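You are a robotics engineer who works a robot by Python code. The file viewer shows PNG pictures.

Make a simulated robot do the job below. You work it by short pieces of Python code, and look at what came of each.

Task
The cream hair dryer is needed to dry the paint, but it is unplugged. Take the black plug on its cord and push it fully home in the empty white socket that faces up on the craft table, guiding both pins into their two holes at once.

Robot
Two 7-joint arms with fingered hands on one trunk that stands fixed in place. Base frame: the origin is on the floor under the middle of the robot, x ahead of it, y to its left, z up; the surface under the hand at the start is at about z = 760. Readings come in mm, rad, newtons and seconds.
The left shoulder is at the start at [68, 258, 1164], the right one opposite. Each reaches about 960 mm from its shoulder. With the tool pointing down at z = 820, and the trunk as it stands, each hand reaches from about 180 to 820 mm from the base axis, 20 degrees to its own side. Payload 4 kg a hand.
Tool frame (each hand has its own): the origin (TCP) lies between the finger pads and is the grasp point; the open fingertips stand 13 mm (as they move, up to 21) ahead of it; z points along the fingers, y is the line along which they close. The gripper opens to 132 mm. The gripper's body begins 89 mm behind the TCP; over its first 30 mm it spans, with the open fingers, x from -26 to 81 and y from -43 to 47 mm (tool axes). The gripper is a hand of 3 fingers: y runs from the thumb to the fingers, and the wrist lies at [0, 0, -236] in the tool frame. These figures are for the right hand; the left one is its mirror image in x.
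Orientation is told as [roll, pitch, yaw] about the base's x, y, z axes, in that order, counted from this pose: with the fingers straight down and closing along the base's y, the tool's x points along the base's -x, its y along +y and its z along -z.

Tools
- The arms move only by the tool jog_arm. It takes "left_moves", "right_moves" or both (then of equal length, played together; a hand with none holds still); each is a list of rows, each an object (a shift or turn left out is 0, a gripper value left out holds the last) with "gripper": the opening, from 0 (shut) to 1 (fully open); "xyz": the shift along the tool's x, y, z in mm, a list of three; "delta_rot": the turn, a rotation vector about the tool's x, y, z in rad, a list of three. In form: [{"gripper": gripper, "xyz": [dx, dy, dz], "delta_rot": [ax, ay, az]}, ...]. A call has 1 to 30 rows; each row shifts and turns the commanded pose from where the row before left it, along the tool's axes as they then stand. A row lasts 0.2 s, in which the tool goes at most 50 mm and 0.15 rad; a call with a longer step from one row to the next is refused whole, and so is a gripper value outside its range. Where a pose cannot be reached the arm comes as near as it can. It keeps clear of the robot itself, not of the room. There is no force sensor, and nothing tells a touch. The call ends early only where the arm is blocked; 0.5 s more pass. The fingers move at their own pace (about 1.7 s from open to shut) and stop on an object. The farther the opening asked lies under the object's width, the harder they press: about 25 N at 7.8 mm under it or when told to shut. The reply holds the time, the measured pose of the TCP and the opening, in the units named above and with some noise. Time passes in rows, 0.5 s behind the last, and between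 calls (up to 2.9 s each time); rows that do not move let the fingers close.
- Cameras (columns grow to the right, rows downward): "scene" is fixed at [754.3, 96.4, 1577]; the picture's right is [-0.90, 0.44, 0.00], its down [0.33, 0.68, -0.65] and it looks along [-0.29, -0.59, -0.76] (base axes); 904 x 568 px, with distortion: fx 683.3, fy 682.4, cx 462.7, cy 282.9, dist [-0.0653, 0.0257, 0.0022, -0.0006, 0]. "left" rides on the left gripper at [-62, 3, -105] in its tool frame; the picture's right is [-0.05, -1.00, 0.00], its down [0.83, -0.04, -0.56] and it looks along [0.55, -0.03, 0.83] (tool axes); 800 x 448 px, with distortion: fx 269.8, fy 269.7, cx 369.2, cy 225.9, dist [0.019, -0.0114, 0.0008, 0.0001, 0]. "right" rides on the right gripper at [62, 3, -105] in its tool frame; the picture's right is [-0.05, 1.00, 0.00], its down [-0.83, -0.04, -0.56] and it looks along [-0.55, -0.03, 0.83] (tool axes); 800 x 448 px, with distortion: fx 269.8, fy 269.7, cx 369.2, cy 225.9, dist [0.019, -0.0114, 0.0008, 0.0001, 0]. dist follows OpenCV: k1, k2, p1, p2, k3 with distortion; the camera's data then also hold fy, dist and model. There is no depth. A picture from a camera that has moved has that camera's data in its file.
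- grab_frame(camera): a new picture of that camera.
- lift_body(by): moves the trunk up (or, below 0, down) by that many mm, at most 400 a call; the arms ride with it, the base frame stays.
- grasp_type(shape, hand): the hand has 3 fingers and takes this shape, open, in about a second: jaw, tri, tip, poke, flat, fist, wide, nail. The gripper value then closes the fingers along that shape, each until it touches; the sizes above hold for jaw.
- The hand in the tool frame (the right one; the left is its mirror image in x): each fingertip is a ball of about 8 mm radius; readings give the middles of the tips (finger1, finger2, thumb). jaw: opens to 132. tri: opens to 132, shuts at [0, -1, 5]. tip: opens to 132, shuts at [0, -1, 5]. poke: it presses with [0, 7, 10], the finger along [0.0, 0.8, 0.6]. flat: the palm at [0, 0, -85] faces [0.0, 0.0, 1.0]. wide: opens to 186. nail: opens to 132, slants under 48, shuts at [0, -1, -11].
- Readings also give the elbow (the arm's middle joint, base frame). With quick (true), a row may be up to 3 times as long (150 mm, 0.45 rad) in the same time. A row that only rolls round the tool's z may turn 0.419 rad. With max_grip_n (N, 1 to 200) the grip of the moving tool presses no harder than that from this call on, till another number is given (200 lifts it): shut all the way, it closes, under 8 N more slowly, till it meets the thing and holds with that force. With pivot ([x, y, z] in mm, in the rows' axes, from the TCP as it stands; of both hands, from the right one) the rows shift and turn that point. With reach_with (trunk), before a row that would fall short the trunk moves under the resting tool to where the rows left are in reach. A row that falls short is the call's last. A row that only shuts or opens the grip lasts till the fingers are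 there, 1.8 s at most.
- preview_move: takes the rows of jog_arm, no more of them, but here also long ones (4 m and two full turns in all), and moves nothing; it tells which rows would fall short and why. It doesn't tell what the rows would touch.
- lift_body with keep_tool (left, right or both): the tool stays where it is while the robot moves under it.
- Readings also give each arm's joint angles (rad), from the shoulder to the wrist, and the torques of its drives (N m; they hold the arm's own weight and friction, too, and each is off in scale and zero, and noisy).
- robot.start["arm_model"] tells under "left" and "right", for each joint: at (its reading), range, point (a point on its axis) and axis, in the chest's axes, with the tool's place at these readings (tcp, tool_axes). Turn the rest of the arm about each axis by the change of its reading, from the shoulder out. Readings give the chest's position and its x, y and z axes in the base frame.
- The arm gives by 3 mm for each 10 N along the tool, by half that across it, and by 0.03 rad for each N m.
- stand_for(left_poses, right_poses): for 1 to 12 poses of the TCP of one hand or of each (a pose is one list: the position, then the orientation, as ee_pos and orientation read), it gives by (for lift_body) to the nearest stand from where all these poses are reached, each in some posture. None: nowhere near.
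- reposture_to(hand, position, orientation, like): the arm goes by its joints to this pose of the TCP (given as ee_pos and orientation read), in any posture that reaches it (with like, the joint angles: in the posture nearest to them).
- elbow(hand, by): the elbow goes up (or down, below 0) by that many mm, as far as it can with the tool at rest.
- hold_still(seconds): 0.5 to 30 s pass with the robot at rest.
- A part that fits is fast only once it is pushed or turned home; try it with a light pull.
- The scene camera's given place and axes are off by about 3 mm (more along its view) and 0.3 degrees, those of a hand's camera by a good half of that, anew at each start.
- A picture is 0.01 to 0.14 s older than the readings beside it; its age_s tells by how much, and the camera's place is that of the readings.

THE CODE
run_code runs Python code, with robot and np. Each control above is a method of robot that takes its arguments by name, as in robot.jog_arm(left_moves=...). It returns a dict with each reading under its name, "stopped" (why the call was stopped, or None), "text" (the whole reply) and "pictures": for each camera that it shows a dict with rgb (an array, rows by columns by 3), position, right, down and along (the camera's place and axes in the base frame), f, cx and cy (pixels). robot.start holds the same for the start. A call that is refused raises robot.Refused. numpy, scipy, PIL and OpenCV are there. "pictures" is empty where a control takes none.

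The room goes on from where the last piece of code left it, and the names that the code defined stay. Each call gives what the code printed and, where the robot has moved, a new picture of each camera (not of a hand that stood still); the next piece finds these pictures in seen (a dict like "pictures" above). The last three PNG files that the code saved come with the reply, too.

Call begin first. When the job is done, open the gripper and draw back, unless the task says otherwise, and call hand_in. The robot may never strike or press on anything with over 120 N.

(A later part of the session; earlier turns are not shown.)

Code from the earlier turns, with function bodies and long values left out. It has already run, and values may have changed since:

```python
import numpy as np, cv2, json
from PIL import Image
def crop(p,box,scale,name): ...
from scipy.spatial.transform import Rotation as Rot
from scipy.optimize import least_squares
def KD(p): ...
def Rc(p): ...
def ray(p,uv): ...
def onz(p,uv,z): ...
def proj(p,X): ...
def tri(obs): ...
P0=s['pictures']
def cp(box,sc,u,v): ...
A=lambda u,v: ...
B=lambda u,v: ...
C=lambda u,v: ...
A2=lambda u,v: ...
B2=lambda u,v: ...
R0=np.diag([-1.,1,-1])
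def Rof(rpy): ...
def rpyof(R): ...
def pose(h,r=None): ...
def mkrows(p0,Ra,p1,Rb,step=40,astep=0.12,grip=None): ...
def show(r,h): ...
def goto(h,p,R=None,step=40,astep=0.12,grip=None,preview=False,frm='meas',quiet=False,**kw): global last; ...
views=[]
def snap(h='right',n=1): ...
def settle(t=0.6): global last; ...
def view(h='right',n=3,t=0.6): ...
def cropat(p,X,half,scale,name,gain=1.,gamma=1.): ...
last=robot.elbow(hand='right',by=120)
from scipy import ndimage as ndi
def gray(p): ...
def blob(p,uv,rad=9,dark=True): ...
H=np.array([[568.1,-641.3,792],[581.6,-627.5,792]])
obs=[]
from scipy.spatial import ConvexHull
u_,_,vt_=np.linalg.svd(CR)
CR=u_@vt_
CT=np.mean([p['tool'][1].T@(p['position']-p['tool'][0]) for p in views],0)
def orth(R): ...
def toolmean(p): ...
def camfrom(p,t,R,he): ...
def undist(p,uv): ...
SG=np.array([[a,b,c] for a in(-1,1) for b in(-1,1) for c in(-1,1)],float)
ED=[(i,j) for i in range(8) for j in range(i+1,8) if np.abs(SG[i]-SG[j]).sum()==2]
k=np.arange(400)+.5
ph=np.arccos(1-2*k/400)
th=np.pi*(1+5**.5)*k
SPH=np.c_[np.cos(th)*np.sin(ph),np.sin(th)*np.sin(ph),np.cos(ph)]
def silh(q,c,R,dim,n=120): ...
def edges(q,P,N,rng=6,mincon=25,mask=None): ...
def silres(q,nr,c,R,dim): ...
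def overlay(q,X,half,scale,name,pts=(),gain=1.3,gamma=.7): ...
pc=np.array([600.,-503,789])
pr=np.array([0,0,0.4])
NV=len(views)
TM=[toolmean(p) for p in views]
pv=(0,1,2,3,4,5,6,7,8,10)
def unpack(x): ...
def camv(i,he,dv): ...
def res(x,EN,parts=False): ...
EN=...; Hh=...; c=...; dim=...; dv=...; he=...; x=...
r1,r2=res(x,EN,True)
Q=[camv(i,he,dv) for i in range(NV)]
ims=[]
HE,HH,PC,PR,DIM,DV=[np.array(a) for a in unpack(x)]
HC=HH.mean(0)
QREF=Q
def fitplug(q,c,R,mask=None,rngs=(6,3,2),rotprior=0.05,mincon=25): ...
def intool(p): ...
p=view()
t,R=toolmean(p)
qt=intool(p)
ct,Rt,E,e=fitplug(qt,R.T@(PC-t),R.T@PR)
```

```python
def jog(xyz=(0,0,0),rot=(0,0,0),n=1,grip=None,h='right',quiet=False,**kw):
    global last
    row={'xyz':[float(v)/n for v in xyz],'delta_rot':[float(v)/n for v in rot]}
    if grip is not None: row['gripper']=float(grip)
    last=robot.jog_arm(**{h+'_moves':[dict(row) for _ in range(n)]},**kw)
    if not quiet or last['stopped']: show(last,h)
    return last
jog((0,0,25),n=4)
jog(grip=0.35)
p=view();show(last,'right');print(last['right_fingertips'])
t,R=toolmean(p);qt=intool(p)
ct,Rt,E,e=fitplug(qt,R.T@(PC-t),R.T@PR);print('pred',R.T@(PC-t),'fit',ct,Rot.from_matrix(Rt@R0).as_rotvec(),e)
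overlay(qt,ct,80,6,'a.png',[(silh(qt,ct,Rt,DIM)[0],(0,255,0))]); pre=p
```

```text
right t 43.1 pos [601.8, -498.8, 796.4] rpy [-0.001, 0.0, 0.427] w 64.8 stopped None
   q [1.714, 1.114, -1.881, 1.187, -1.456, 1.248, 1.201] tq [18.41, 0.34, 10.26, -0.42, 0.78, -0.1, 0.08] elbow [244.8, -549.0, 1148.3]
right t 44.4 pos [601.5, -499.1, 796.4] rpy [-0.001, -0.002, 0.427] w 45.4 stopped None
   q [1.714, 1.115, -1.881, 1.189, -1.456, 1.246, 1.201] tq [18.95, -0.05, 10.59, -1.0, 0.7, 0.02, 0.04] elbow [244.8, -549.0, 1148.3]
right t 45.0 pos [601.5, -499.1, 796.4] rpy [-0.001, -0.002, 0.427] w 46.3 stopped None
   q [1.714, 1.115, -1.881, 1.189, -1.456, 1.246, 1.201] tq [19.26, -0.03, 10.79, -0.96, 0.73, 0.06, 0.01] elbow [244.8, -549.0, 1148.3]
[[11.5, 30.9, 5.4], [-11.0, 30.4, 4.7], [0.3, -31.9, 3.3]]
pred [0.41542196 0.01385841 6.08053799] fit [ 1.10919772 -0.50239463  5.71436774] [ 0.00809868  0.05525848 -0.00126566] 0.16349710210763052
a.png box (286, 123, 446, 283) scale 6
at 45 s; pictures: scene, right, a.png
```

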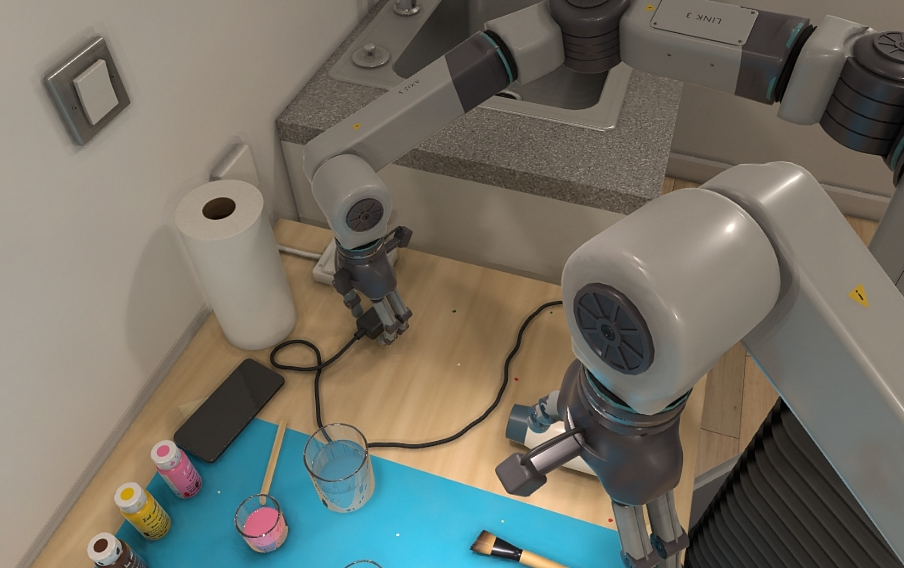

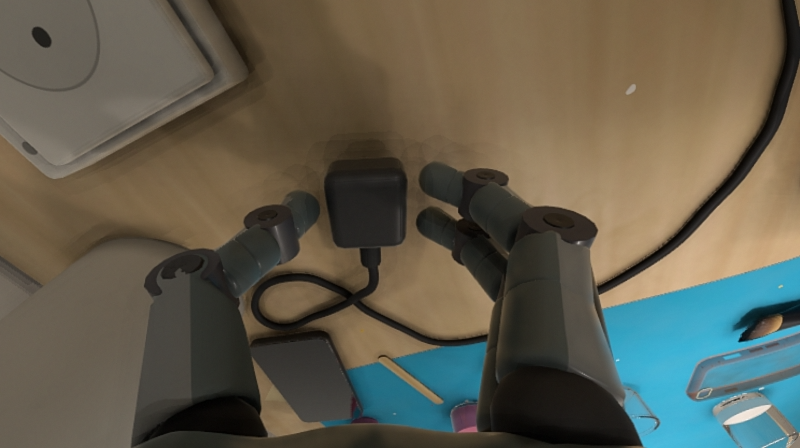

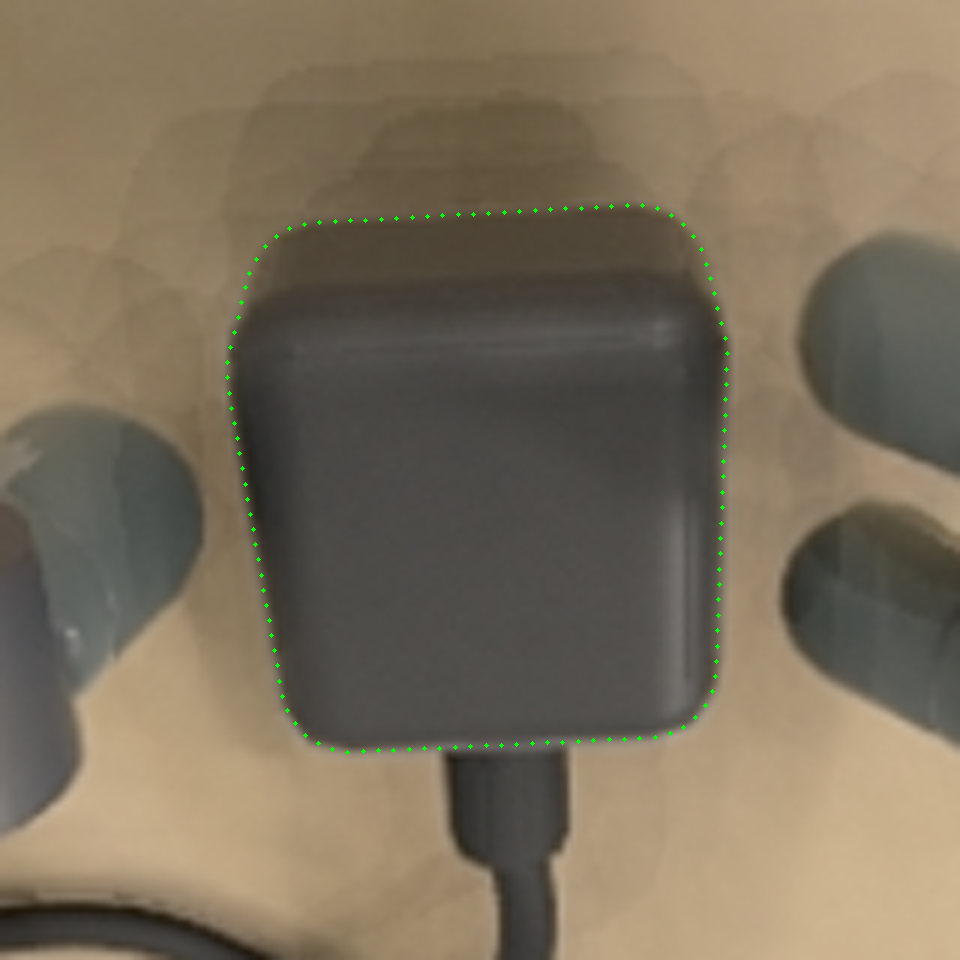

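```python
jog((0,0,1))
r=jog(grip=0.0,max_grip_n=6); print(r['text'])
p=view();show(last,'right');print(last['right_fingertips'])
qt=intool(p);ct,Rt,E,e=fitplug(qt,ct,R0.copy(),mincon=15);print('fit',ct,Rot.from_matrix(Rt@R0).as_rotvec(),e)
overlay(qt,ct,80,6,'a.png',[(silh(qt,ct,Rt,DIM)[0],(0,255,0))]);
```

```text
right t 45.4 pos [602.2, -498.6, 795.7] rpy [-0.001, -0.002, 0.427] w 46.3 stopped None
   q [1.712, 1.115, -1.881, 1.189, -1.456, 1.244, 1.201] tq [18.87, 0.5, 10.44, -0.75, 0.7, -0.09, 0.11] elbow [245.0, -551.6, 1150.6]
right t 46.7 pos [602.2, -498.8, 795.4] rpy [-0.001, -0.001, 0.425] w 33.9 stopped None
   q [1.712, 1.115, -1.881, 1.189, -1.456, 1.244, 1.201] tq [19.07, -0.51, 10.69, -0.56, 0.72, 0.01, 0.07] elbow [245.0, -551.6, 1150.6]
time_s: 46.7
left_ee_pos: [577.2, -46.4, 1093.2]
left_orientation: [0.001, 0.003, 0.001]
left_width: 132.0
left_shape: jaw
left_fingertips: [[-11.6, 74.1, 4.7], [12.0, 73.8, 5.6], [0.6, -75.8, 3.6]]
left_joint angles: [1.731, 0.106, -1.124, 1.489, 1.513, -2.014, 2.937]
left_joint torques: [20.0, 1.25, 10.86, 2.49, -0.88, 0.11, 0.28]
left_elbow: [410.8, 265.2, 1174.6]
right_ee_pos: [602.2, -498.8, 795.4]
right_orientation: [-0.001, -0.001, 0.425]
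right_width: 33.9
right_shape: jaw
right_fingertips: [[12.3, 24.1, 4.7], [-12.5, 23.5, 5.4], [0.4, -24.9, 4.2]]
right_joint angles: [1.712, 1.115, -1.881, 1.189, -1.456, 1.244, 1.201]
right_joint torques: [19.07, -0.51, 10.69, -0.56, 0.72, 0.01, 0.07]
right_elbow: [245.0, -551.6, 1150.6]
right joints allow a turn about the tool's z of: [1.745, -4.189]
trunk travel left (down, up): [-200.0, 262.0]
chest position: [33.6, -2.2, 1170.8]
chest axes: [[0.984, 0.0004, -0.1782], [0.0, 1.0, 0.0022], [0.1782, -0.0022, 0.984]]
right t 47.3 pos [602.2, -498.6, 795.7] rpy [-0.001, -0.002, 0.429] w 32.1 stopped None
   q [1.712, 1.115, -1.881, 1.189, -1.456, 1.244, 1.201] tq [18.61, -0.25, 10.65, -1.0, 0.75, -0.01, 0.06] elbow [245.0, -551.6, 1150.6]
[[12.2, 23.7, 6.1], [-12.5, 23.8, 6.9], [0.4, -24.9, 4.2]]
fit [ 0.22689147 -0.42229595  5.02191541] [0.01360157 0.03878423 0.00385899] 0.1060791629785135
a.png box (287, 126, 447, 286) scale 6
at 47 s; pictures: scene, right, a.png
```

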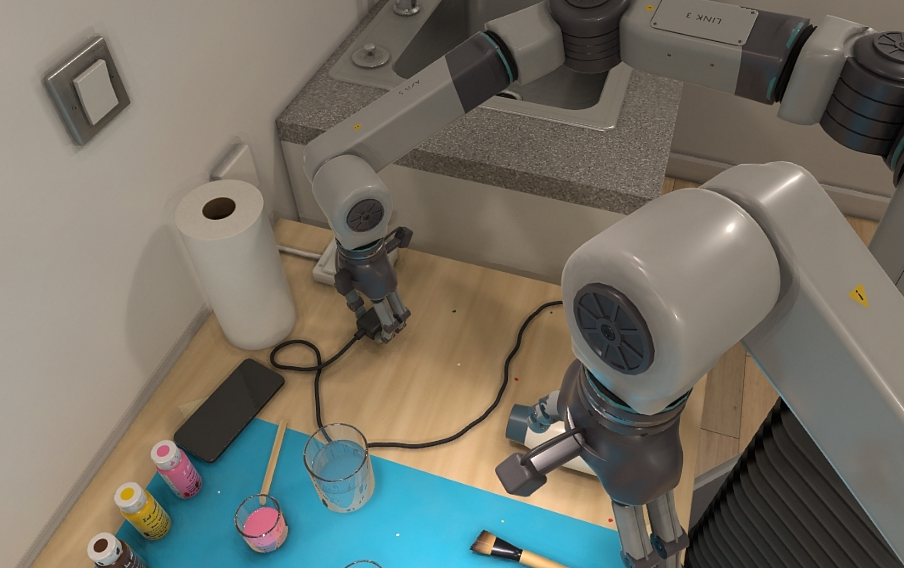

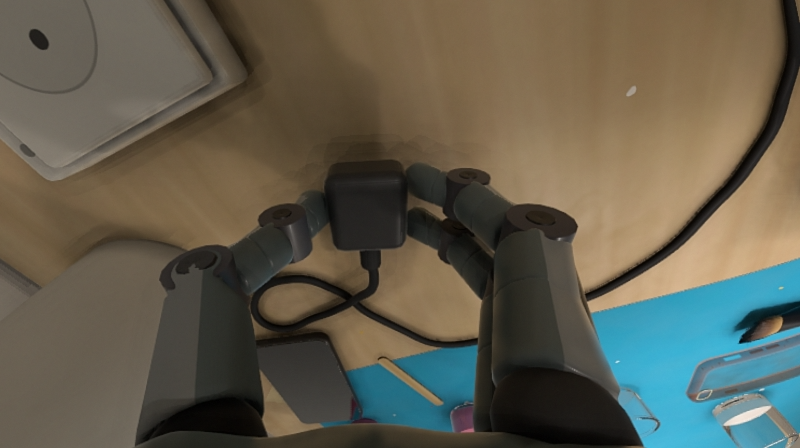

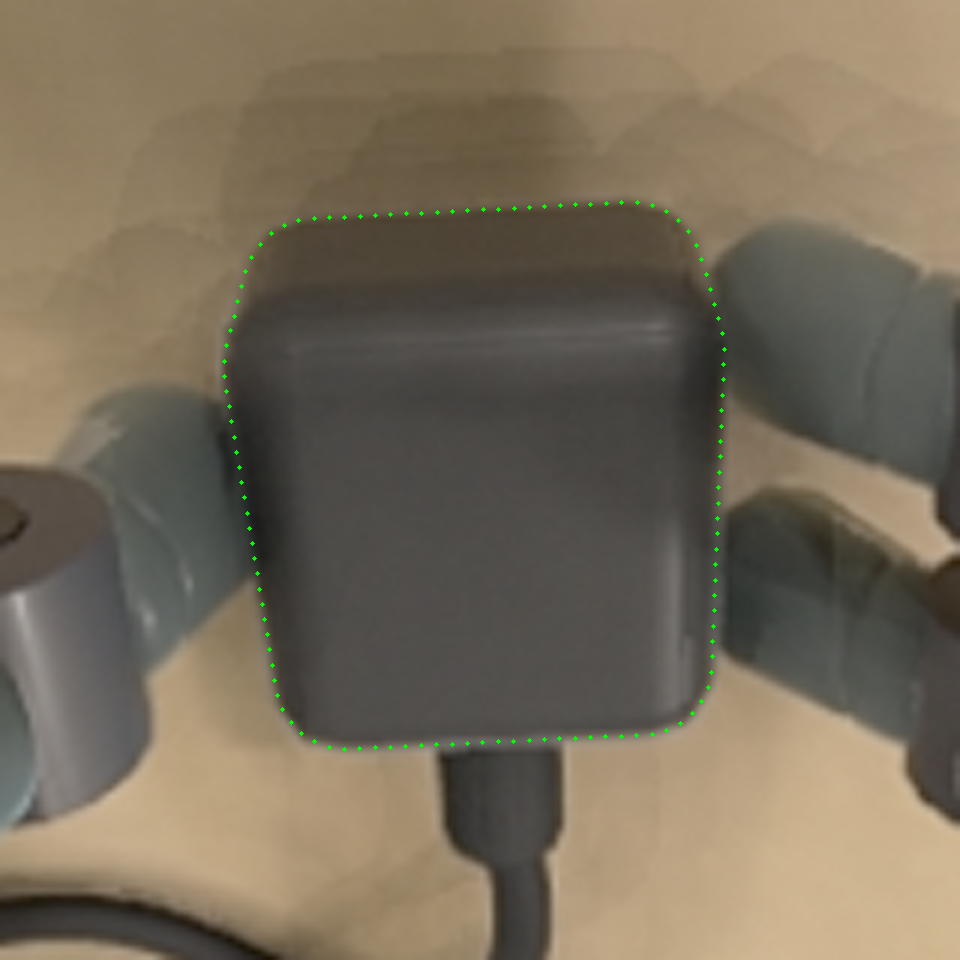

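```python
jog(grip=0.0,n=3,max_grip_n=20)
p=view();print(last['right_fingertips'],last['right_width'])
qt=intool(p);ct,Rt,E,e=fitplug(qt,ct,R0.copy(),mincon=15);print('fit',ct,Rot.from_matrix(Rt@R0).as_rotvec(),e)
jog((0,0,-16),n=4)
jog((0,0,-44),n=4)
p=view();print(last['right_fingertips'],last['right_width'])
qt=intool(p);ct,Rt,E,e=fitplug(qt,ct,R0.copy(),mincon=15);print('fit',ct,Rot.from_matrix(Rt@R0).as_rotvec(),e)
overlay(qt,ct,80,6,'a.png',[(silh(qt,ct,Rt,DIM)[0],(0,255,0))]);
```

```text
right t 48.0 pos [602.2, -498.6, 795.5] rpy [-0.001, -0.002, 0.429] w 31.4 stopped None
   q [1.712, 1.115, -1.881, 1.19, -1.456, 1.244, 1.201] tq [19.09, -0.04, 10.74, -0.46, 0.72, 0.0, 0.05] elbow [245.0, -551.6, 1150.6]
[[12.8, 23.1, 5.1], [-12.3, 23.6, 4.4], [-0.3, -24.3, 3.7]] 31.4
fit [ 0.20345402 -0.22810116  4.70337638] [0.01341052 0.03336625 0.00653777] 0.10725729018406145
right t 49.8 pos [599.6, -499.3, 811.7] rpy [0.0, 0.0, 0.426] w 31.4 stopped None
   q [1.737, 1.129, -1.871, 1.204, -1.464, 1.278, 1.206] tq [19.21, -0.03, 10.92, -0.65, 0.77, 0.06, 0.01] elbow [241.7, -551.5, 1156.3]
right t 51.1 pos [601.1, -499.5, 854.7] rpy [0.0, -0.001, 0.43] w 31.4 stopped None
   q [1.866, 1.157, -1.913, 1.248, -1.452, 1.358, 1.216] tq [19.34, -1.96, 11.59, -0.43, 0.72, 0.05, 0.06] elbow [233.0, -558.5, 1170.9]
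[[12.8, 23.1, 5.1], [-12.3, 23.6, 4.4], [-0.3, -24.3, 3.7]] 31.4
fit [ 0.54910628 -0.24203333  4.20636306] [0.00710876 0.04216063 0.00377338] 0.0678584114740266
a.png box (287, 126, 447, 286) scale 6
at 52 s; pictures: scene, right, a.png
```

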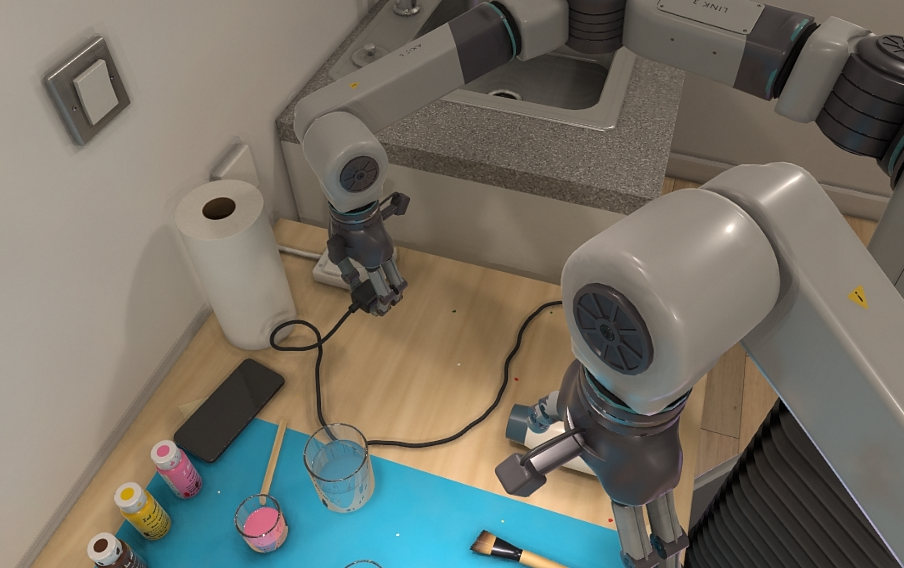

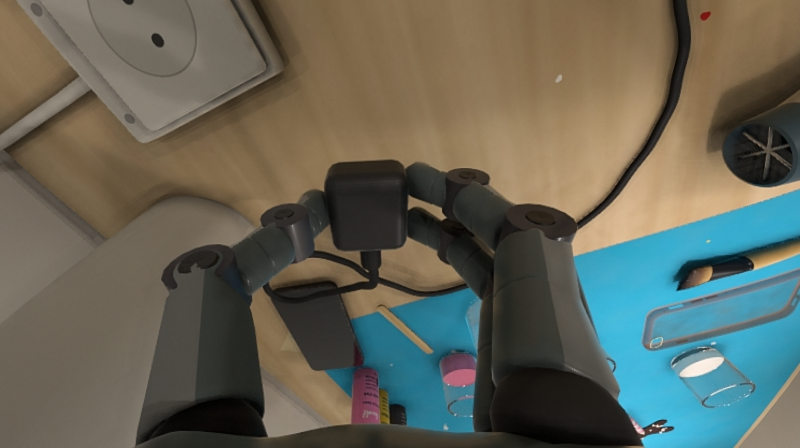

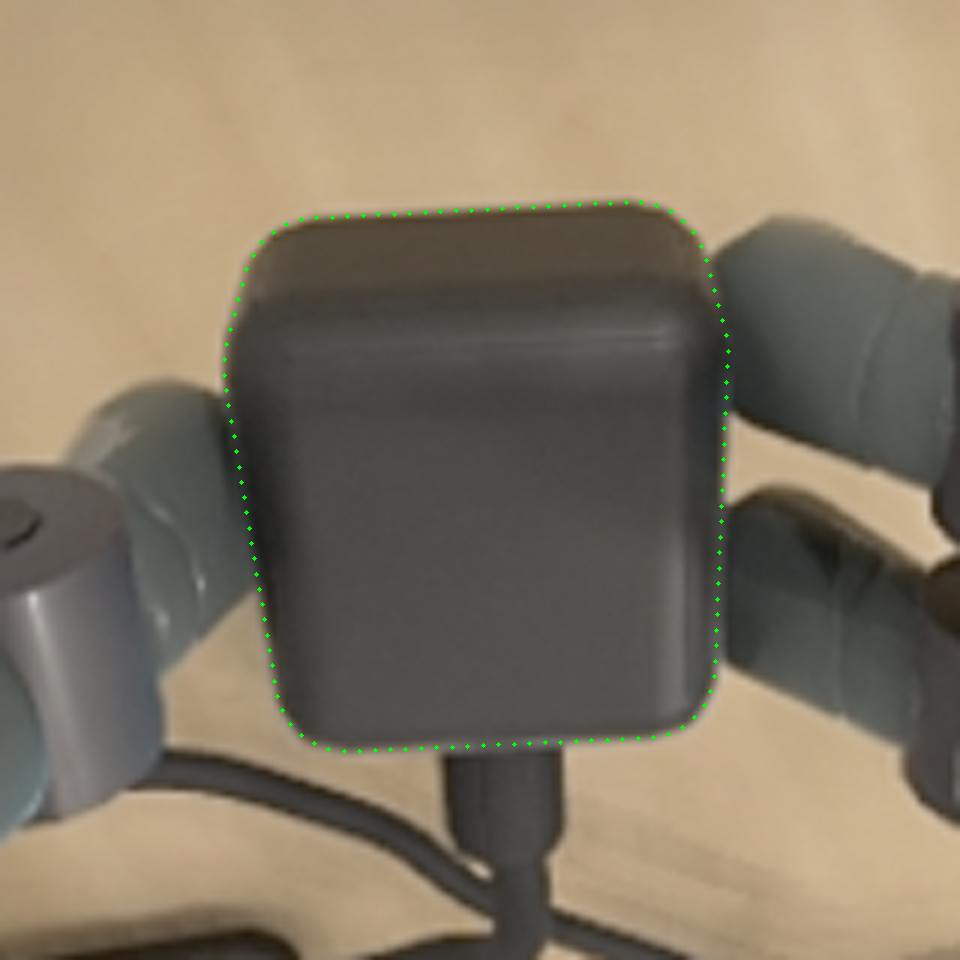

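```python
goto('right',[580,-565,855],[0,0,-0.18],step=10,astep=0.06)
```

```text
right t 54.5 pos [578.7, -564.6, 855.0] rpy [0.003, -0.002, -0.186] w 31.4 stopped None
   q [1.852, 1.246, -1.894, 1.196, -1.456, 1.367, 1.691] tq [17.47, -2.25, 10.95, -1.41, 0.69, -0.11, 0.08] elbow [204.4, -570.8, 1166.8]
at 55 s; pictures: scene, right
```

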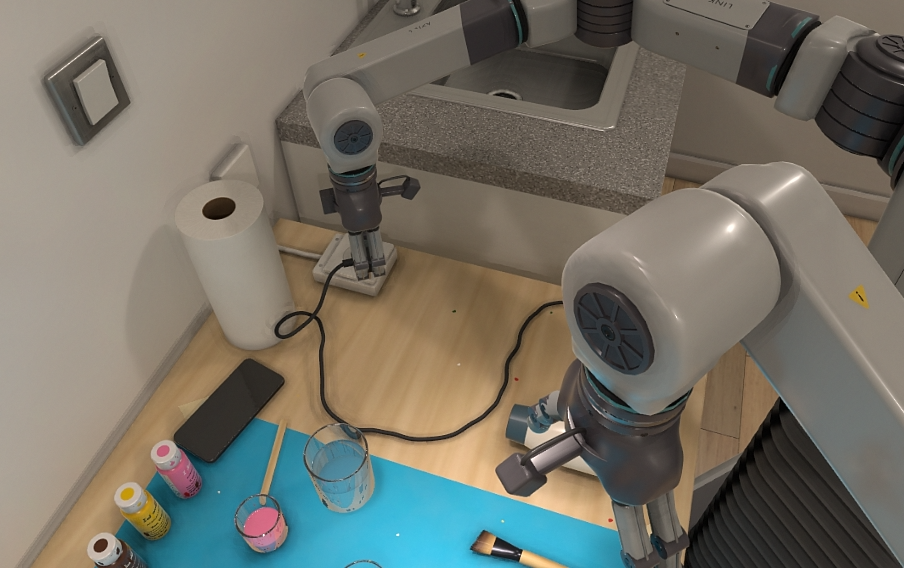

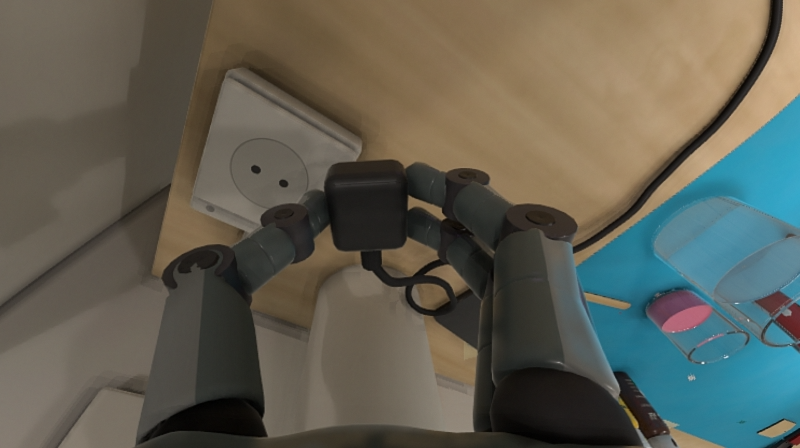

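```python
goto('right',[572.5,-629.1,865],[0,0,-0.786],step=10,astep=0.06)
p=view(n=4);show(last,'right');print(last['right_fingertips'],last['right_width'])
qt=intool(p);ct,Rt,E,e=fitplug(qt,ct,R0.copy(),mincon=15);print('fit',ct,Rot.from_matrix(Rt@R0).as_rotvec(),e)
overlay(qt,ct,90,5,'a.png',[(silh(qt,ct,Rt,DIM)[0],(0,255,0))]); hov=p
```

```text
right t 57.5 pos [573.5, -629.0, 863.0] rpy [-0.005, 0.004, -0.792] w 31.4 stopped None
   q [1.815, 1.243, -1.866, 1.016, -1.435, 1.393, 2.119] tq [17.53, -0.8, 9.71, -1.39, 0.68, -0.09, 0.11] elbow [203.4, -570.7, 1167.8]
right t 58.1 pos [573.4, -629.0, 863.1] rpy [-0.005, 0.002, -0.791] w 31.4 stopped None
   q [1.815, 1.243, -1.868, 1.016, -1.435, 1.393, 2.119] tq [17.64, -1.59, 10.64, -1.44, 0.74, -0.09, 0.08] elbow [203.4, -570.7, 1167.8]
[[12.8, 23.1, 5.1], [-12.3, 23.6, 4.4], [-0.3, -24.3, 3.7]] 31.4
fit [ 0.48957048 -0.28659763  4.23613389] [ 0.01525342  0.06411454 -0.00069492] 0.12929993407509
a.png box (277, 116, 457, 296) scale 5
at 58 s; pictures: scene, right, a.png
```

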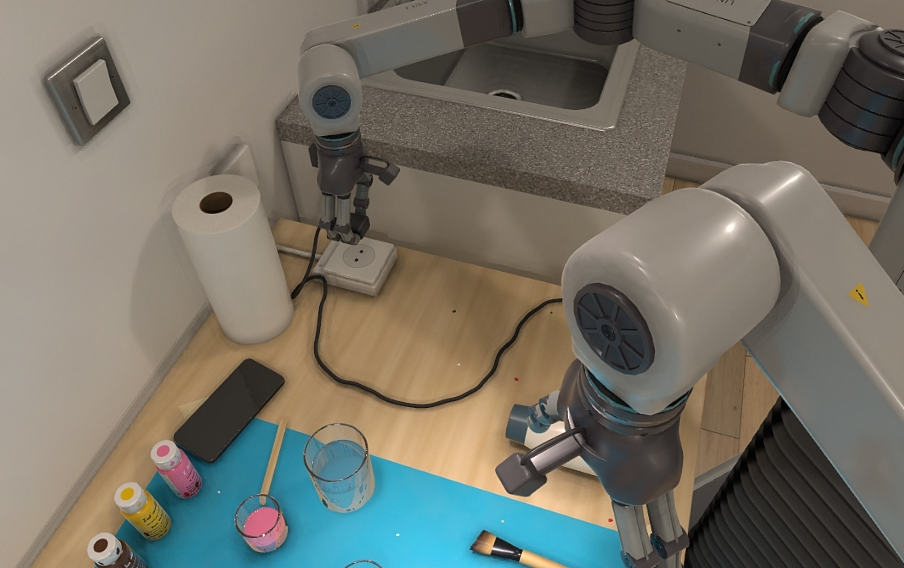

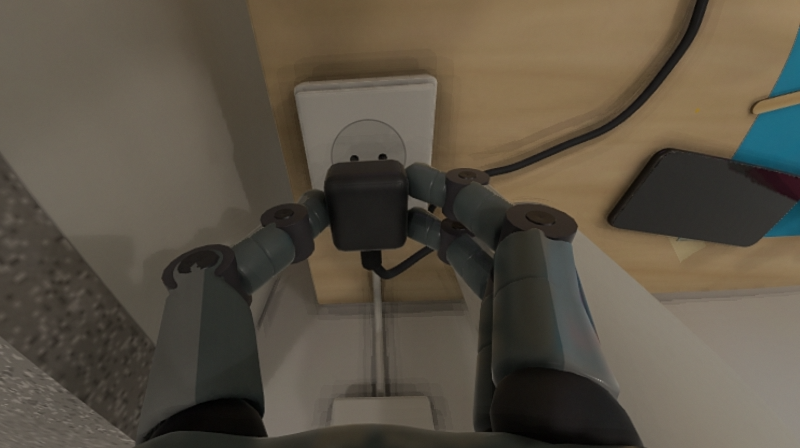

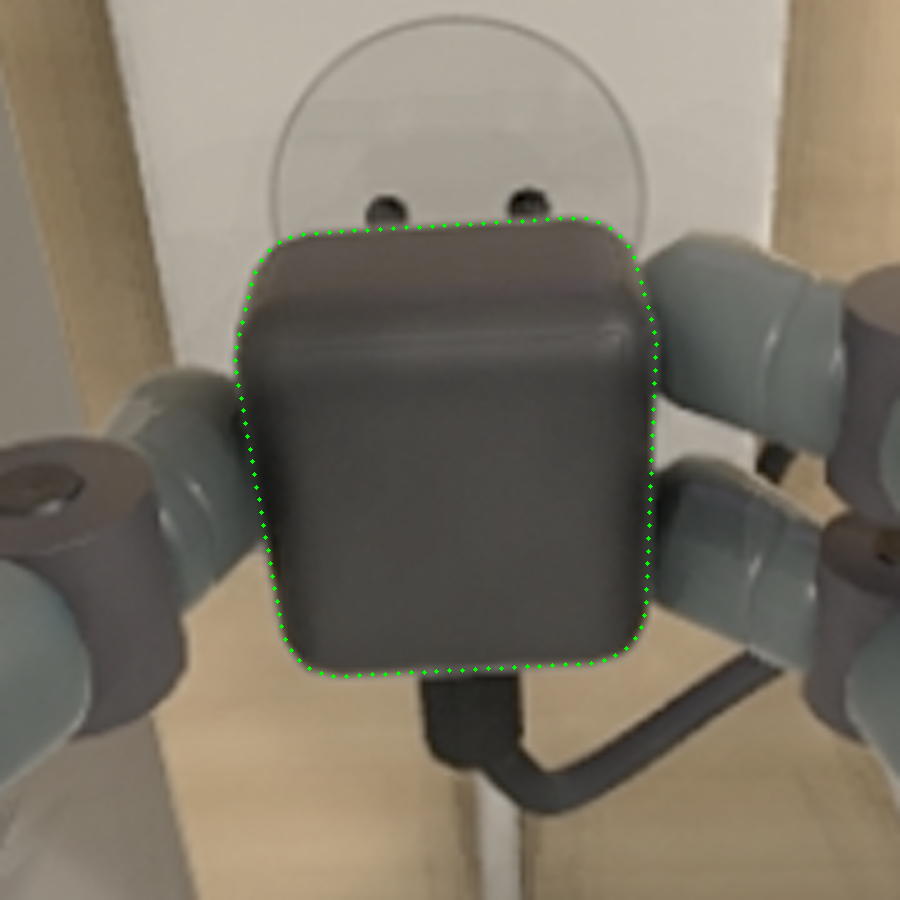

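```python
sc,_=snap('scene',2)
print('roll top before/after',onz(P0['scene'],blob(P0['scene'],(219,208),20)[0],996).round(1),onz(sc,blob(sc,(216,202),20)[0],996).round(1))
a=np.asarray(P0['scene']['rgb'])[160:420,160:440];b=sc['rgb'][160:420,160:440]
Image.fromarray(np.hstack([a,b])).resize((1680,780),Image.BICUBIC).save('b.png')
YAW=-np.pi/4-0.0009; RS=Rof([0,0,YAW])   # socket frame = ideal tool frame
gx,gy=np.meshgrid(np.arange(-20,50,.4),np.arange(-50,50,.4),indexing='ij')
G=HC+np.c_[gx.ravel(),gy.ravel(),0*gx.ravel()]@RS.T
def rect(q,img,order=1):
    uv=proj(q,G);return ndi.map_coordinates(img,[uv[:,1],uv[:,0]],order=order,mode='nearest').reshape(gx.shape)
def feat(p):
    a=p['rgbf'];g=np.log(a[...,2]*.5+a[...,1]*.5+5);return ndi.gaussian_filter(g,0.7)-ndi.gaussian_filter(g,2.0)
REF=rect(QREF[6],feat(QREF[6]),3)
occ=np.zeros((448,800),np.uint8)
cv2.fillPoly(occ,[np.array([[318,156],[400,152],[500,155],[520,200],[520,447],[230,447],[250,195],[290,184],[318,182]])],1)
occ=occ.astype(float)
rr=np.hypot(gx,gy)
W0=((np.abs(rr-24.7)<2.5)|((np.abs(gy)>33)&(np.abs(gy)<44)&(gx<43))|((gx>34)&(gx<43)&(np.abs(gy)<44)))
def track(p,t0=None,dbg=None,occm=None):
    occm=occ if occm is None else occm
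    t,R=toolmean(p)
    if t0 is not None:t=t0
    F=feat(p);y=np.zeros(4)
    def cam(y): return camfrom(p,t+y[:3],Rot.from_rotvec([0,0,y[3]]).as_matrix()@R,HE)
    for sg in(3,1,0):
        W=W0&(rect(cam(y),occm)<.01);Rf=ndi.gaussian_filter(REF,sg) if sg else REF
        def f(y):
            c=rect(cam(y),F*(1-occm),1);c=ndi.gaussian_filter(c,sg) if sg else c
            return np.r_[((c-Rf)[W])/0.01,y[3]/0.0003]
        y=least_squares(f,y,loss='soft_l1',x_scale=[1,1,1,.02],diff_step=None,max_nfev=20).x
    if dbg:
        c=rect(cam(y),F,3);im=np.dstack([c,REF,REF])*900+128;im[~W]*=.6
        Image.fromarray(np.clip(im,0,255).astype(np.uint8)[::-1]).resize((1000,700),Image.BICUBIC).save(dbg)
    return t+y[:3],Rot.from_rotvec([0,0,y[3]]).as_matrix()@R,y
for i in (5,10,8):
    t,R,y=track(views[i]);print(i,y.round(3),'BA',DV[i].round(3))
t,R,y=track(hov,dbg='a.png');print(t,y)
```

```text
roll top before/after [ 750.6 -602.5  996. ] [ 751.5 -614.9  996. ]
5 [-0.025 -1.335 -3.899  0.005] BA [ 0.052 -0.469 -0.289 -0.     0.     0.   ]
10 [ 0.121 -0.248 -1.576  0.003] BA [ 0.028 -0.129  0.445  0.    -0.     0.001]
8 [ 0.667 -0.447 -1.309  0.002] BA [ 0.765 -0.175 -0.385 -0.    -0.    -0.   ]
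[ 573.18529234 -629.33172721  860.98303555] [-0.16502649 -0.34003871 -2.17474767  0.00428259]
at 58 s; pictures: b.png, a.png
```

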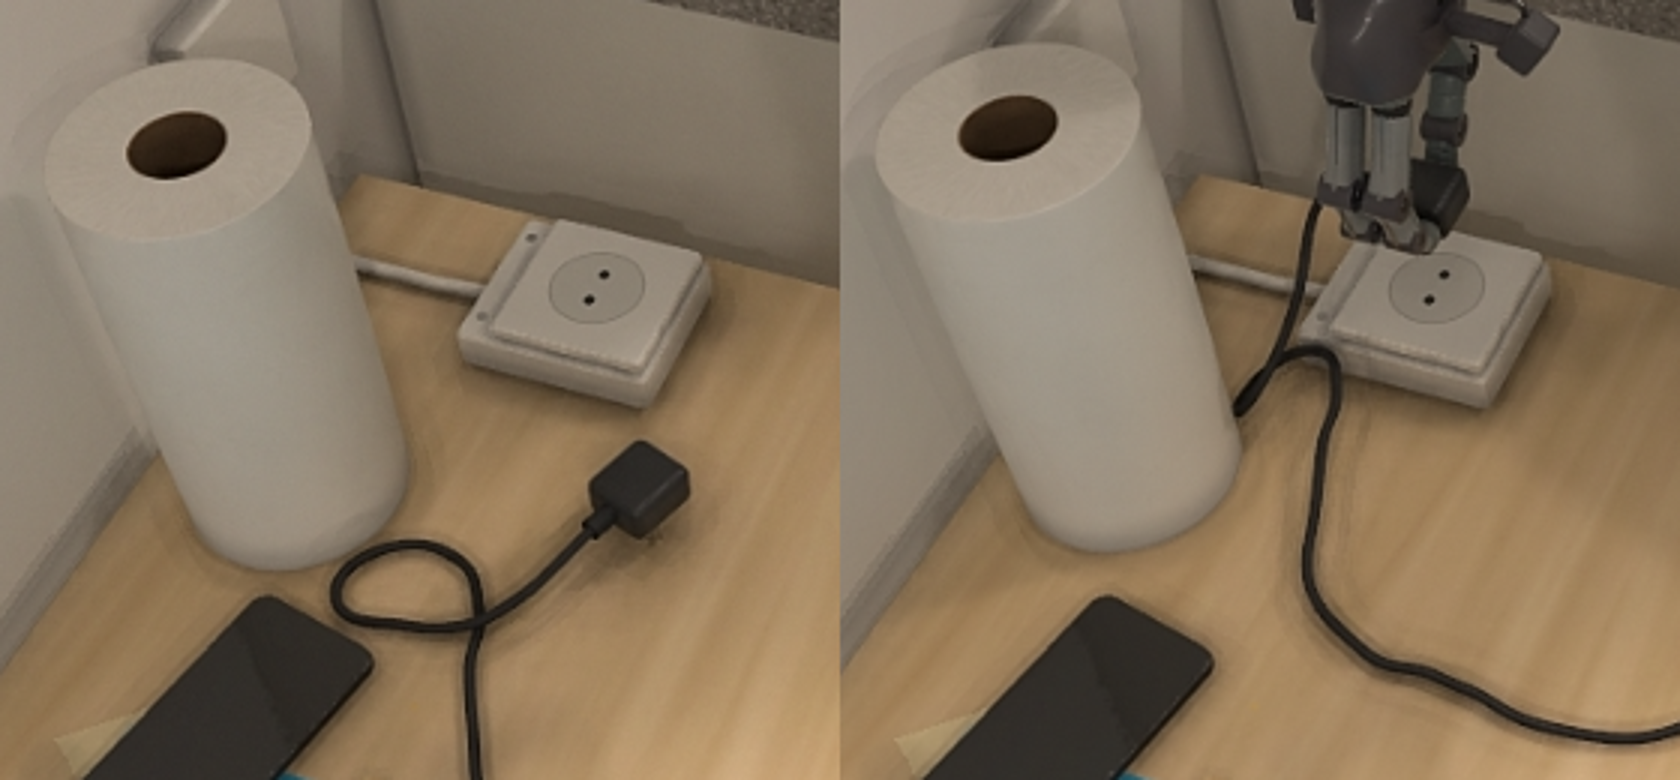

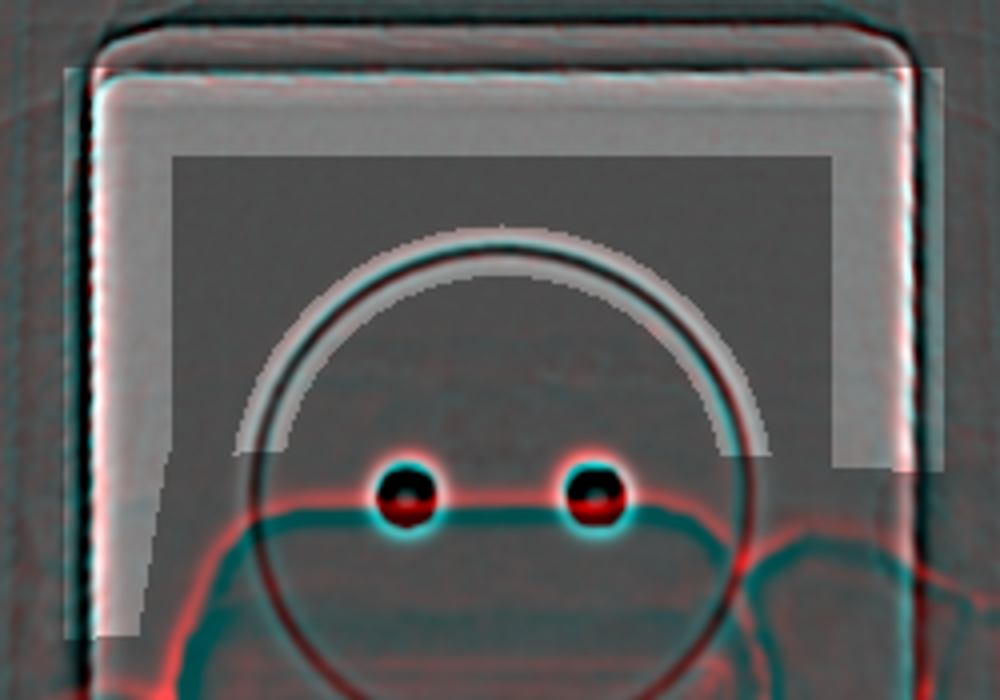

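```python
def circfit(p,t,R,rad=None,occm=None,zs=0.5,center=None):
    center=HC if center is None else center
    occm=occ if occm is None else occm
    g=ndi.gaussian_filter(p['rgbf'].mean(2),0.5);y=np.zeros(4);r0=rad or 24.8
    for rng in(2.5,1.2):
        q=camfrom(p,t+y[:3],R,HE);pts=[]
        for a in np.radians(np.arange(0,360,3)):
            rs=r0+np.arange(-rng-.6,rng+.61,.1);X=center+np.outer(rs,RS@[np.cos(a),np.sin(a),0]);uv=proj(q,X)
            if ndi.map_coordinates(occm,[uv[:,1],uv[:,0]],order=1).max()>0: continue
            v=ndi.map_coordinates(g,[uv[:,1],uv[:,0]],order=3,prefilter=False);v=v-np.linspace(v[0],v[-1],len(v))
            j=np.argmin(v)
            if j<5 or j>len(v)-6 or v[j]>-2: continue
            w=np.clip(-v[j-5:j+6]+0.4*v[j],0,None);pts.append((w[:,None]*uv[j-5:j+6]).sum(0)/w.sum())
        nr=undist(q,pts)
        def f(y):
            q=camfrom(p,t+y[:3],R,HE);d=nr@Rc(q);X=q['position']+d*((center[2]-q['position'][2])/d[:,2])[:,None]
            return np.r_[(np.linalg.norm(X-center,axis=1)-r0-y[3])/0.15,y[2]/zs,y[3]/(1e-3 if rad else 10)]
        sol=least_squares(f,y,loss='soft_l1');y=sol.x
    return t+y[:3],y,len(pts),float(np.median(np.abs(sol.fun[:-2]))*.15)
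for i in(5,6,8,9,10):
    print(i,circfit(views[i],TM[i][0]+DV[i,:3],Rot.from_rotvec(DV[i,3:]).as_matrix()@TM[i][1],None,occ*0,0.001)[1:])
goto('right',[572.5,-629.1,834],[0,0,-0.783],step=6)
p=view(n=4);show(last,'right')
qt=intool(p);ct,Rt,E,e=fitplug(qt,ct,R0.copy(),mincon=15);print('fit',ct,Rot.from_matrix(Rt@R0).as_rotvec(),e)
t,R,y=track(p,dbg='b.png');print(t,y)
print(circfit(p,*toolmean(p),None,None,0.001))
overlay(qt,ct,90,5,'a.png',[(silh(qt,ct,Rt,DIM)[0],(0,255,0))]);
```

```text
5 (array([-1.70003624e-02,  4.49851622e-02, -5.25266907e-08, -1.34810691e-01]), 120, 0.033018996317624866)
6 (array([-1.37924668e-02,  1.48489629e-02, -2.17298690e-08, -1.05730896e-01]), 120, 0.007204568408300152)
8 (array([-2.08521707e-02,  2.96709536e-02, -4.60296877e-08, -1.32882282e-01]), 120, 0.02625446105897833)
9 (array([-7.34147021e-03,  5.04462360e-02, -7.06891218e-08, -1.51207660e-01]), 120, 0.03822956010618661)
10 (array([ 2.12602068e-02,  2.97761129e-02, -3.71323599e-08, -1.20242998e-01]), 115, 0.01103584405252467)
right t 59.5 pos [571.4, -629.1, 836.0] rpy [0.004, 0.0, -0.783] w 31.6 stopped None
   q [1.756, 1.243, -1.868, 1.012, -1.412, 1.325, 2.103] tq [17.03, -0.59, 10.54, -1.47, 0.79, -0.24, 0.1] elbow [205.8, -570.7, 1158.7]
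right t 60.2 pos [571.3, -628.0, 835.3] rpy [0.006, 0.0, -0.783] w 31.6 stopped None
   q [1.754, 1.241, -1.868, 1.011, -1.41, 1.325, 2.101] tq [17.51, -0.88, 10.1, -1.12, 0.8, -0.17, 0.08] elbow [205.8, -570.7, 1158.7]
fit [ 0.34197218 -0.36199546  4.60264102] [0.01024664 0.01368698 0.00461057] 0.10793730552546114
[ 571.6373927  -629.57847942  834.8713566 ] [ 0.39677154 -0.40275039 -0.88263988  0.00292944]
(array([ 571.46780475, -629.38496216,  835.75399644]), array([ 2.27183588e-01, -2.09233126e-01, -2.85264681e-08, -6.32528748e-02]), 35, 0.03007300235432031)
a.png box (277, 116, 457, 296) scale 5
at 60 s; pictures: scene, right, b.png, a.png
```

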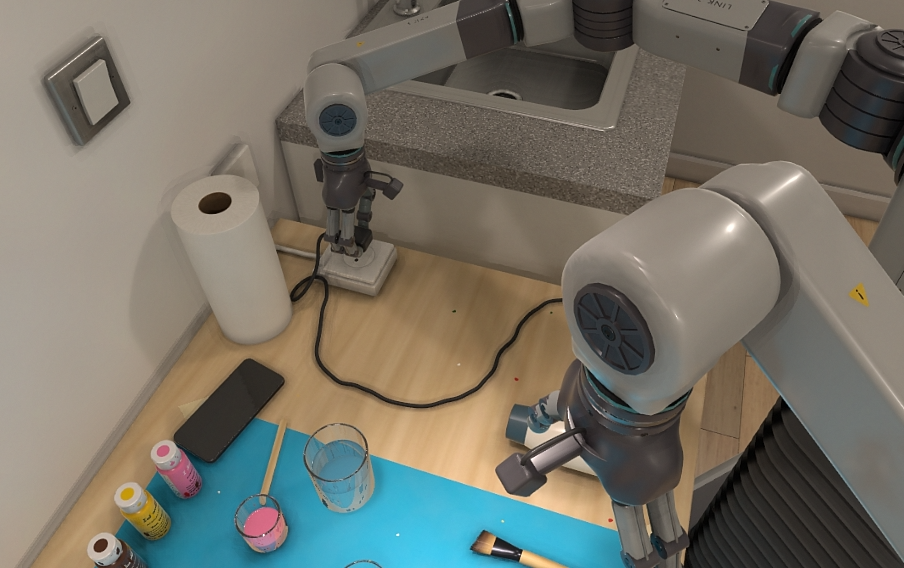

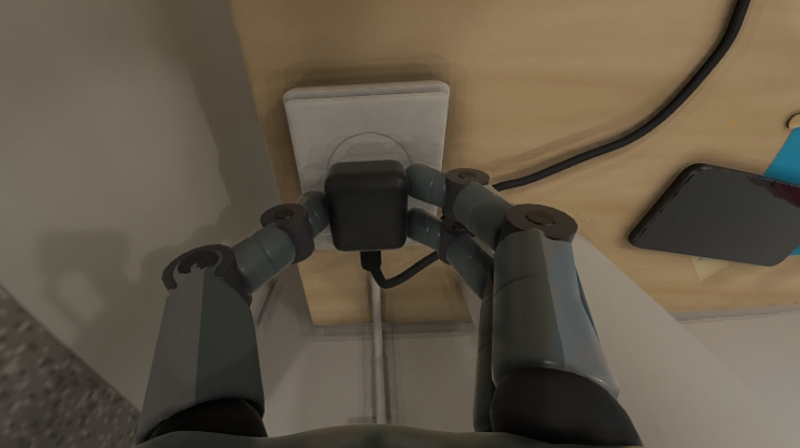

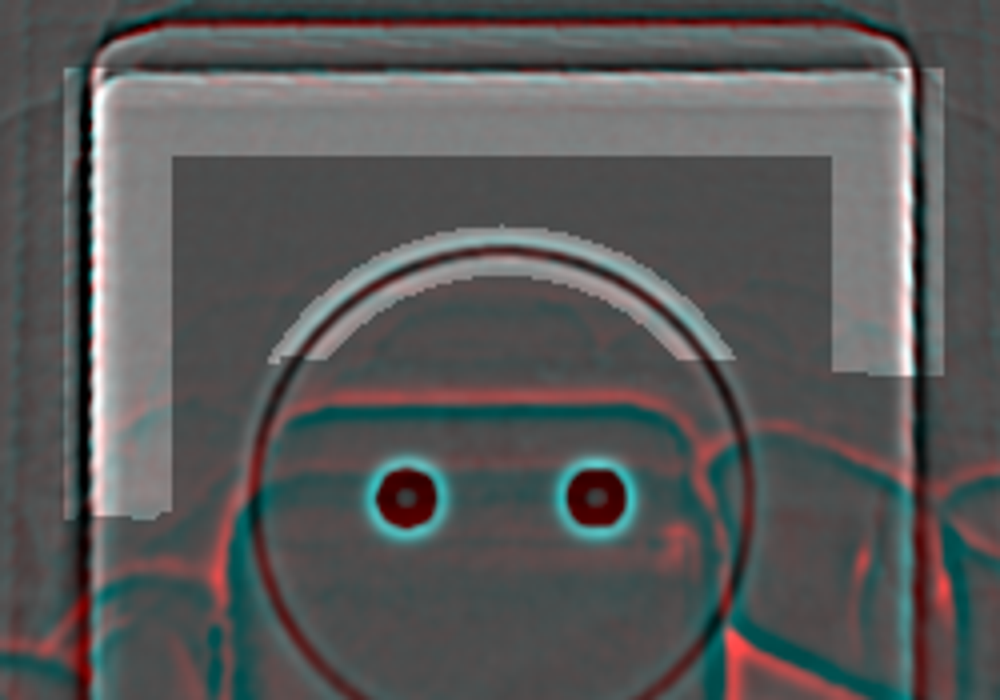

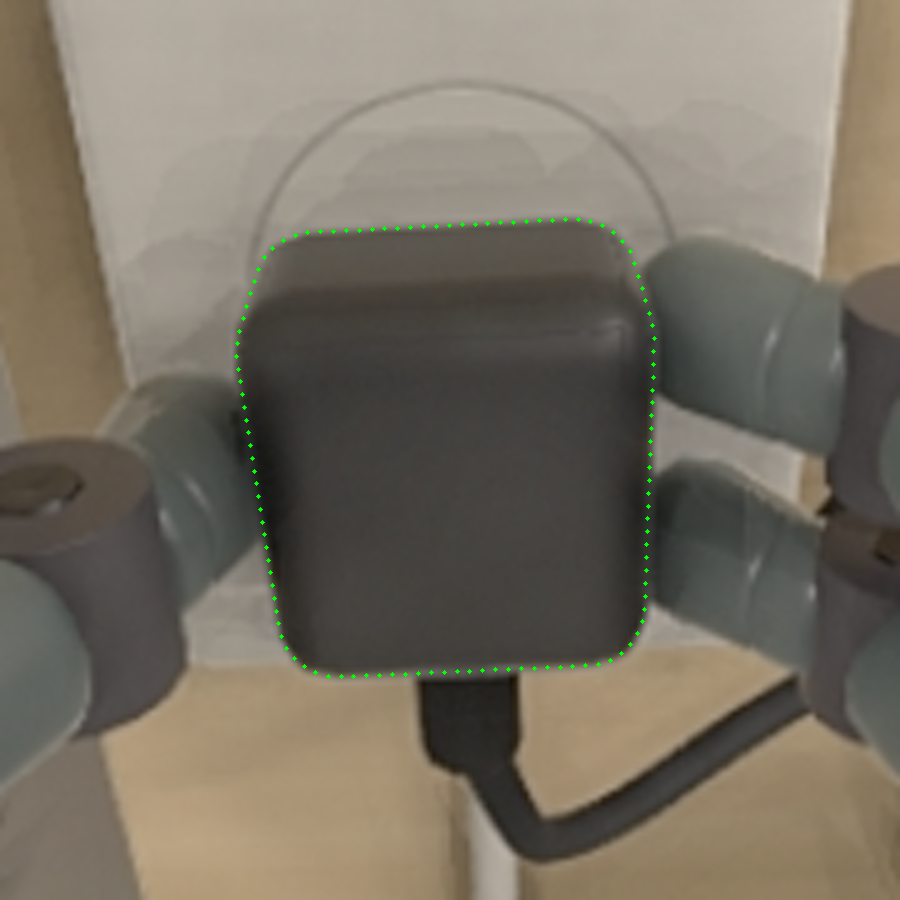

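```python
RAD=24.68
def state(n=3,dbg=None,t=0.5,rp=0.01):
    global ct
    p=view(n=n,t=t);qt=intool(p)
    ct,Rt,E,e=fitplug(qt,ct,R0.copy(),mincon=15,rotprior=rp)
    t0,R=toolmean(p)
    t1,y,npt,er=circfit(p,t0,R,RAD)
    try: t2,_,y2=track(p)
    except Exception as ex: t2=t1*np.nan
    tip=ct+Rt@[0,0,-30.5]
    off=R.T@(HC-t1)-tip; off2=R.T@(HC-t2)-tip
    Rw=R@Rt
    print('t',last['time_s'],'tcp',last['right_ee_pos'],'rpy',last['right_orientation'],'circ tcp',t1.round(2),npt,round(er,3),'w',last['right_width'])
    print('   plug in tool',ct.round(2),Rot.from_matrix(Rt@R0).as_rotvec().round(3),'plug rpy',Rot.from_matrix(Rw).as_euler('xyz').round(3))
    print('   holes - tips (tool axes): circle',off.round(2),' plate',off2.round(2),' tq',last['right_joint torques'])
    if dbg: overlay(qt,ct,90,5,dbg,[(silh(qt,ct,Rt,DIM)[0],(0,255,0))])
    return off,off2,p
off,off2,p=state()
jog((off[0],off[1],3),n=2)
off,off2,p=state()
```

```text
t 60.7 tcp [571.3, -628.0, 835.4] rpy [0.006, 0.0, -0.783] circ tcp [ 571.55 -629.44  835.82] 35 0.025 w 31.6
   plug in tool [ 0.29 -0.37  4.76] [0.004 0.    0.002] plug rpy [ 0.002 -0.001 -0.784]
   holes - tips (tool axes): circle [-0.74  1.16  6.91]  plate [-0.55  1.19  6.02]  tq [17.33, -0.6, 10.24, -0.97, 0.8, -0.16, 0.09]
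right t 61.3 pos [573.8, -628.6, 832.7] rpy [0.006, 0.0, -0.783] w 31.6 stopped None
   q [1.747, 1.232, -1.868, 1.0, -1.407, 1.319, 2.098] tq [16.63, -0.34, 9.92, -0.67, 0.74, -0.26, 0.11] elbow [209.9, -569.2, 1155.9]
t 62.0 tcp [573.5, -628.7, 832.5] rpy [0.006, 0.0, -0.783] circ tcp [ 573.58 -628.98  832.27] 35 0.018 w 31.6
   plug in tool [ 0.32 -0.37  4.67] [0.004 0.003 0.003] plug rpy [ 0.002  0.002 -0.785]
   holes - tips (tool axes): circle [ 0.25 -0.55  3.44]  plate [ 0.29 -0.46  3.11]  tq [17.59, -0.88, 10.03, -1.19, 0.8, -0.15, 0.08]
at 62 s; pictures: scene, right
```

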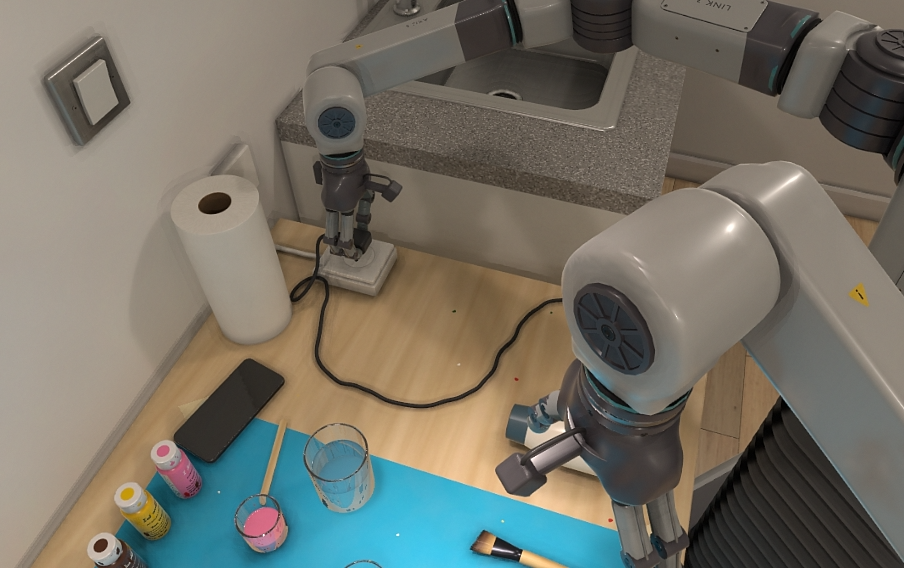

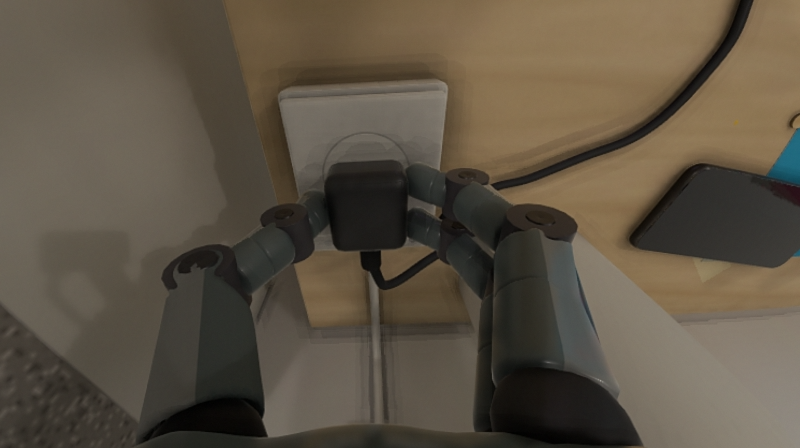

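```python
jog((0.25,-0.45,2.2),n=2)
off,off2,p=state()
sc,_=snap('scene',4); cropat(sc,HC+[0,0,15],45,10,'a.png',1.3,.8)
```

```text
right t 62.6 pos [573.6, -628.1, 831.4] rpy [0.006, 0.0, -0.783] w 31.6 stopped None
   q [1.744, 1.232, -1.868, 1.0, -1.407, 1.314, 2.1] tq [17.16, -0.33, 10.23, -0.65, 0.71, -0.3, 0.11] elbow [205.7, -568.4, 1162.5]
t 63.1 tcp [573.5, -628.2, 831.4] rpy [0.006, 0.0, -0.783] circ tcp [ 573.35 -628.66  830.54] 33 0.046 w 31.6
   plug in tool [ 0.33 -0.36  4.65] [0.005 0.003 0.003] plug rpy [ 0.002  0.002 -0.785]
   holes - tips (tool axes): circle [-0.14 -0.64  1.73]  plate [-0.12 -0.6   1.66]  tq [17.04, -0.53, 9.98, -1.11, 0.81, -0.11, 0.11]
a.png box (315, 206, 405, 296) scale 10
at 63 s; pictures: scene, a.png
```

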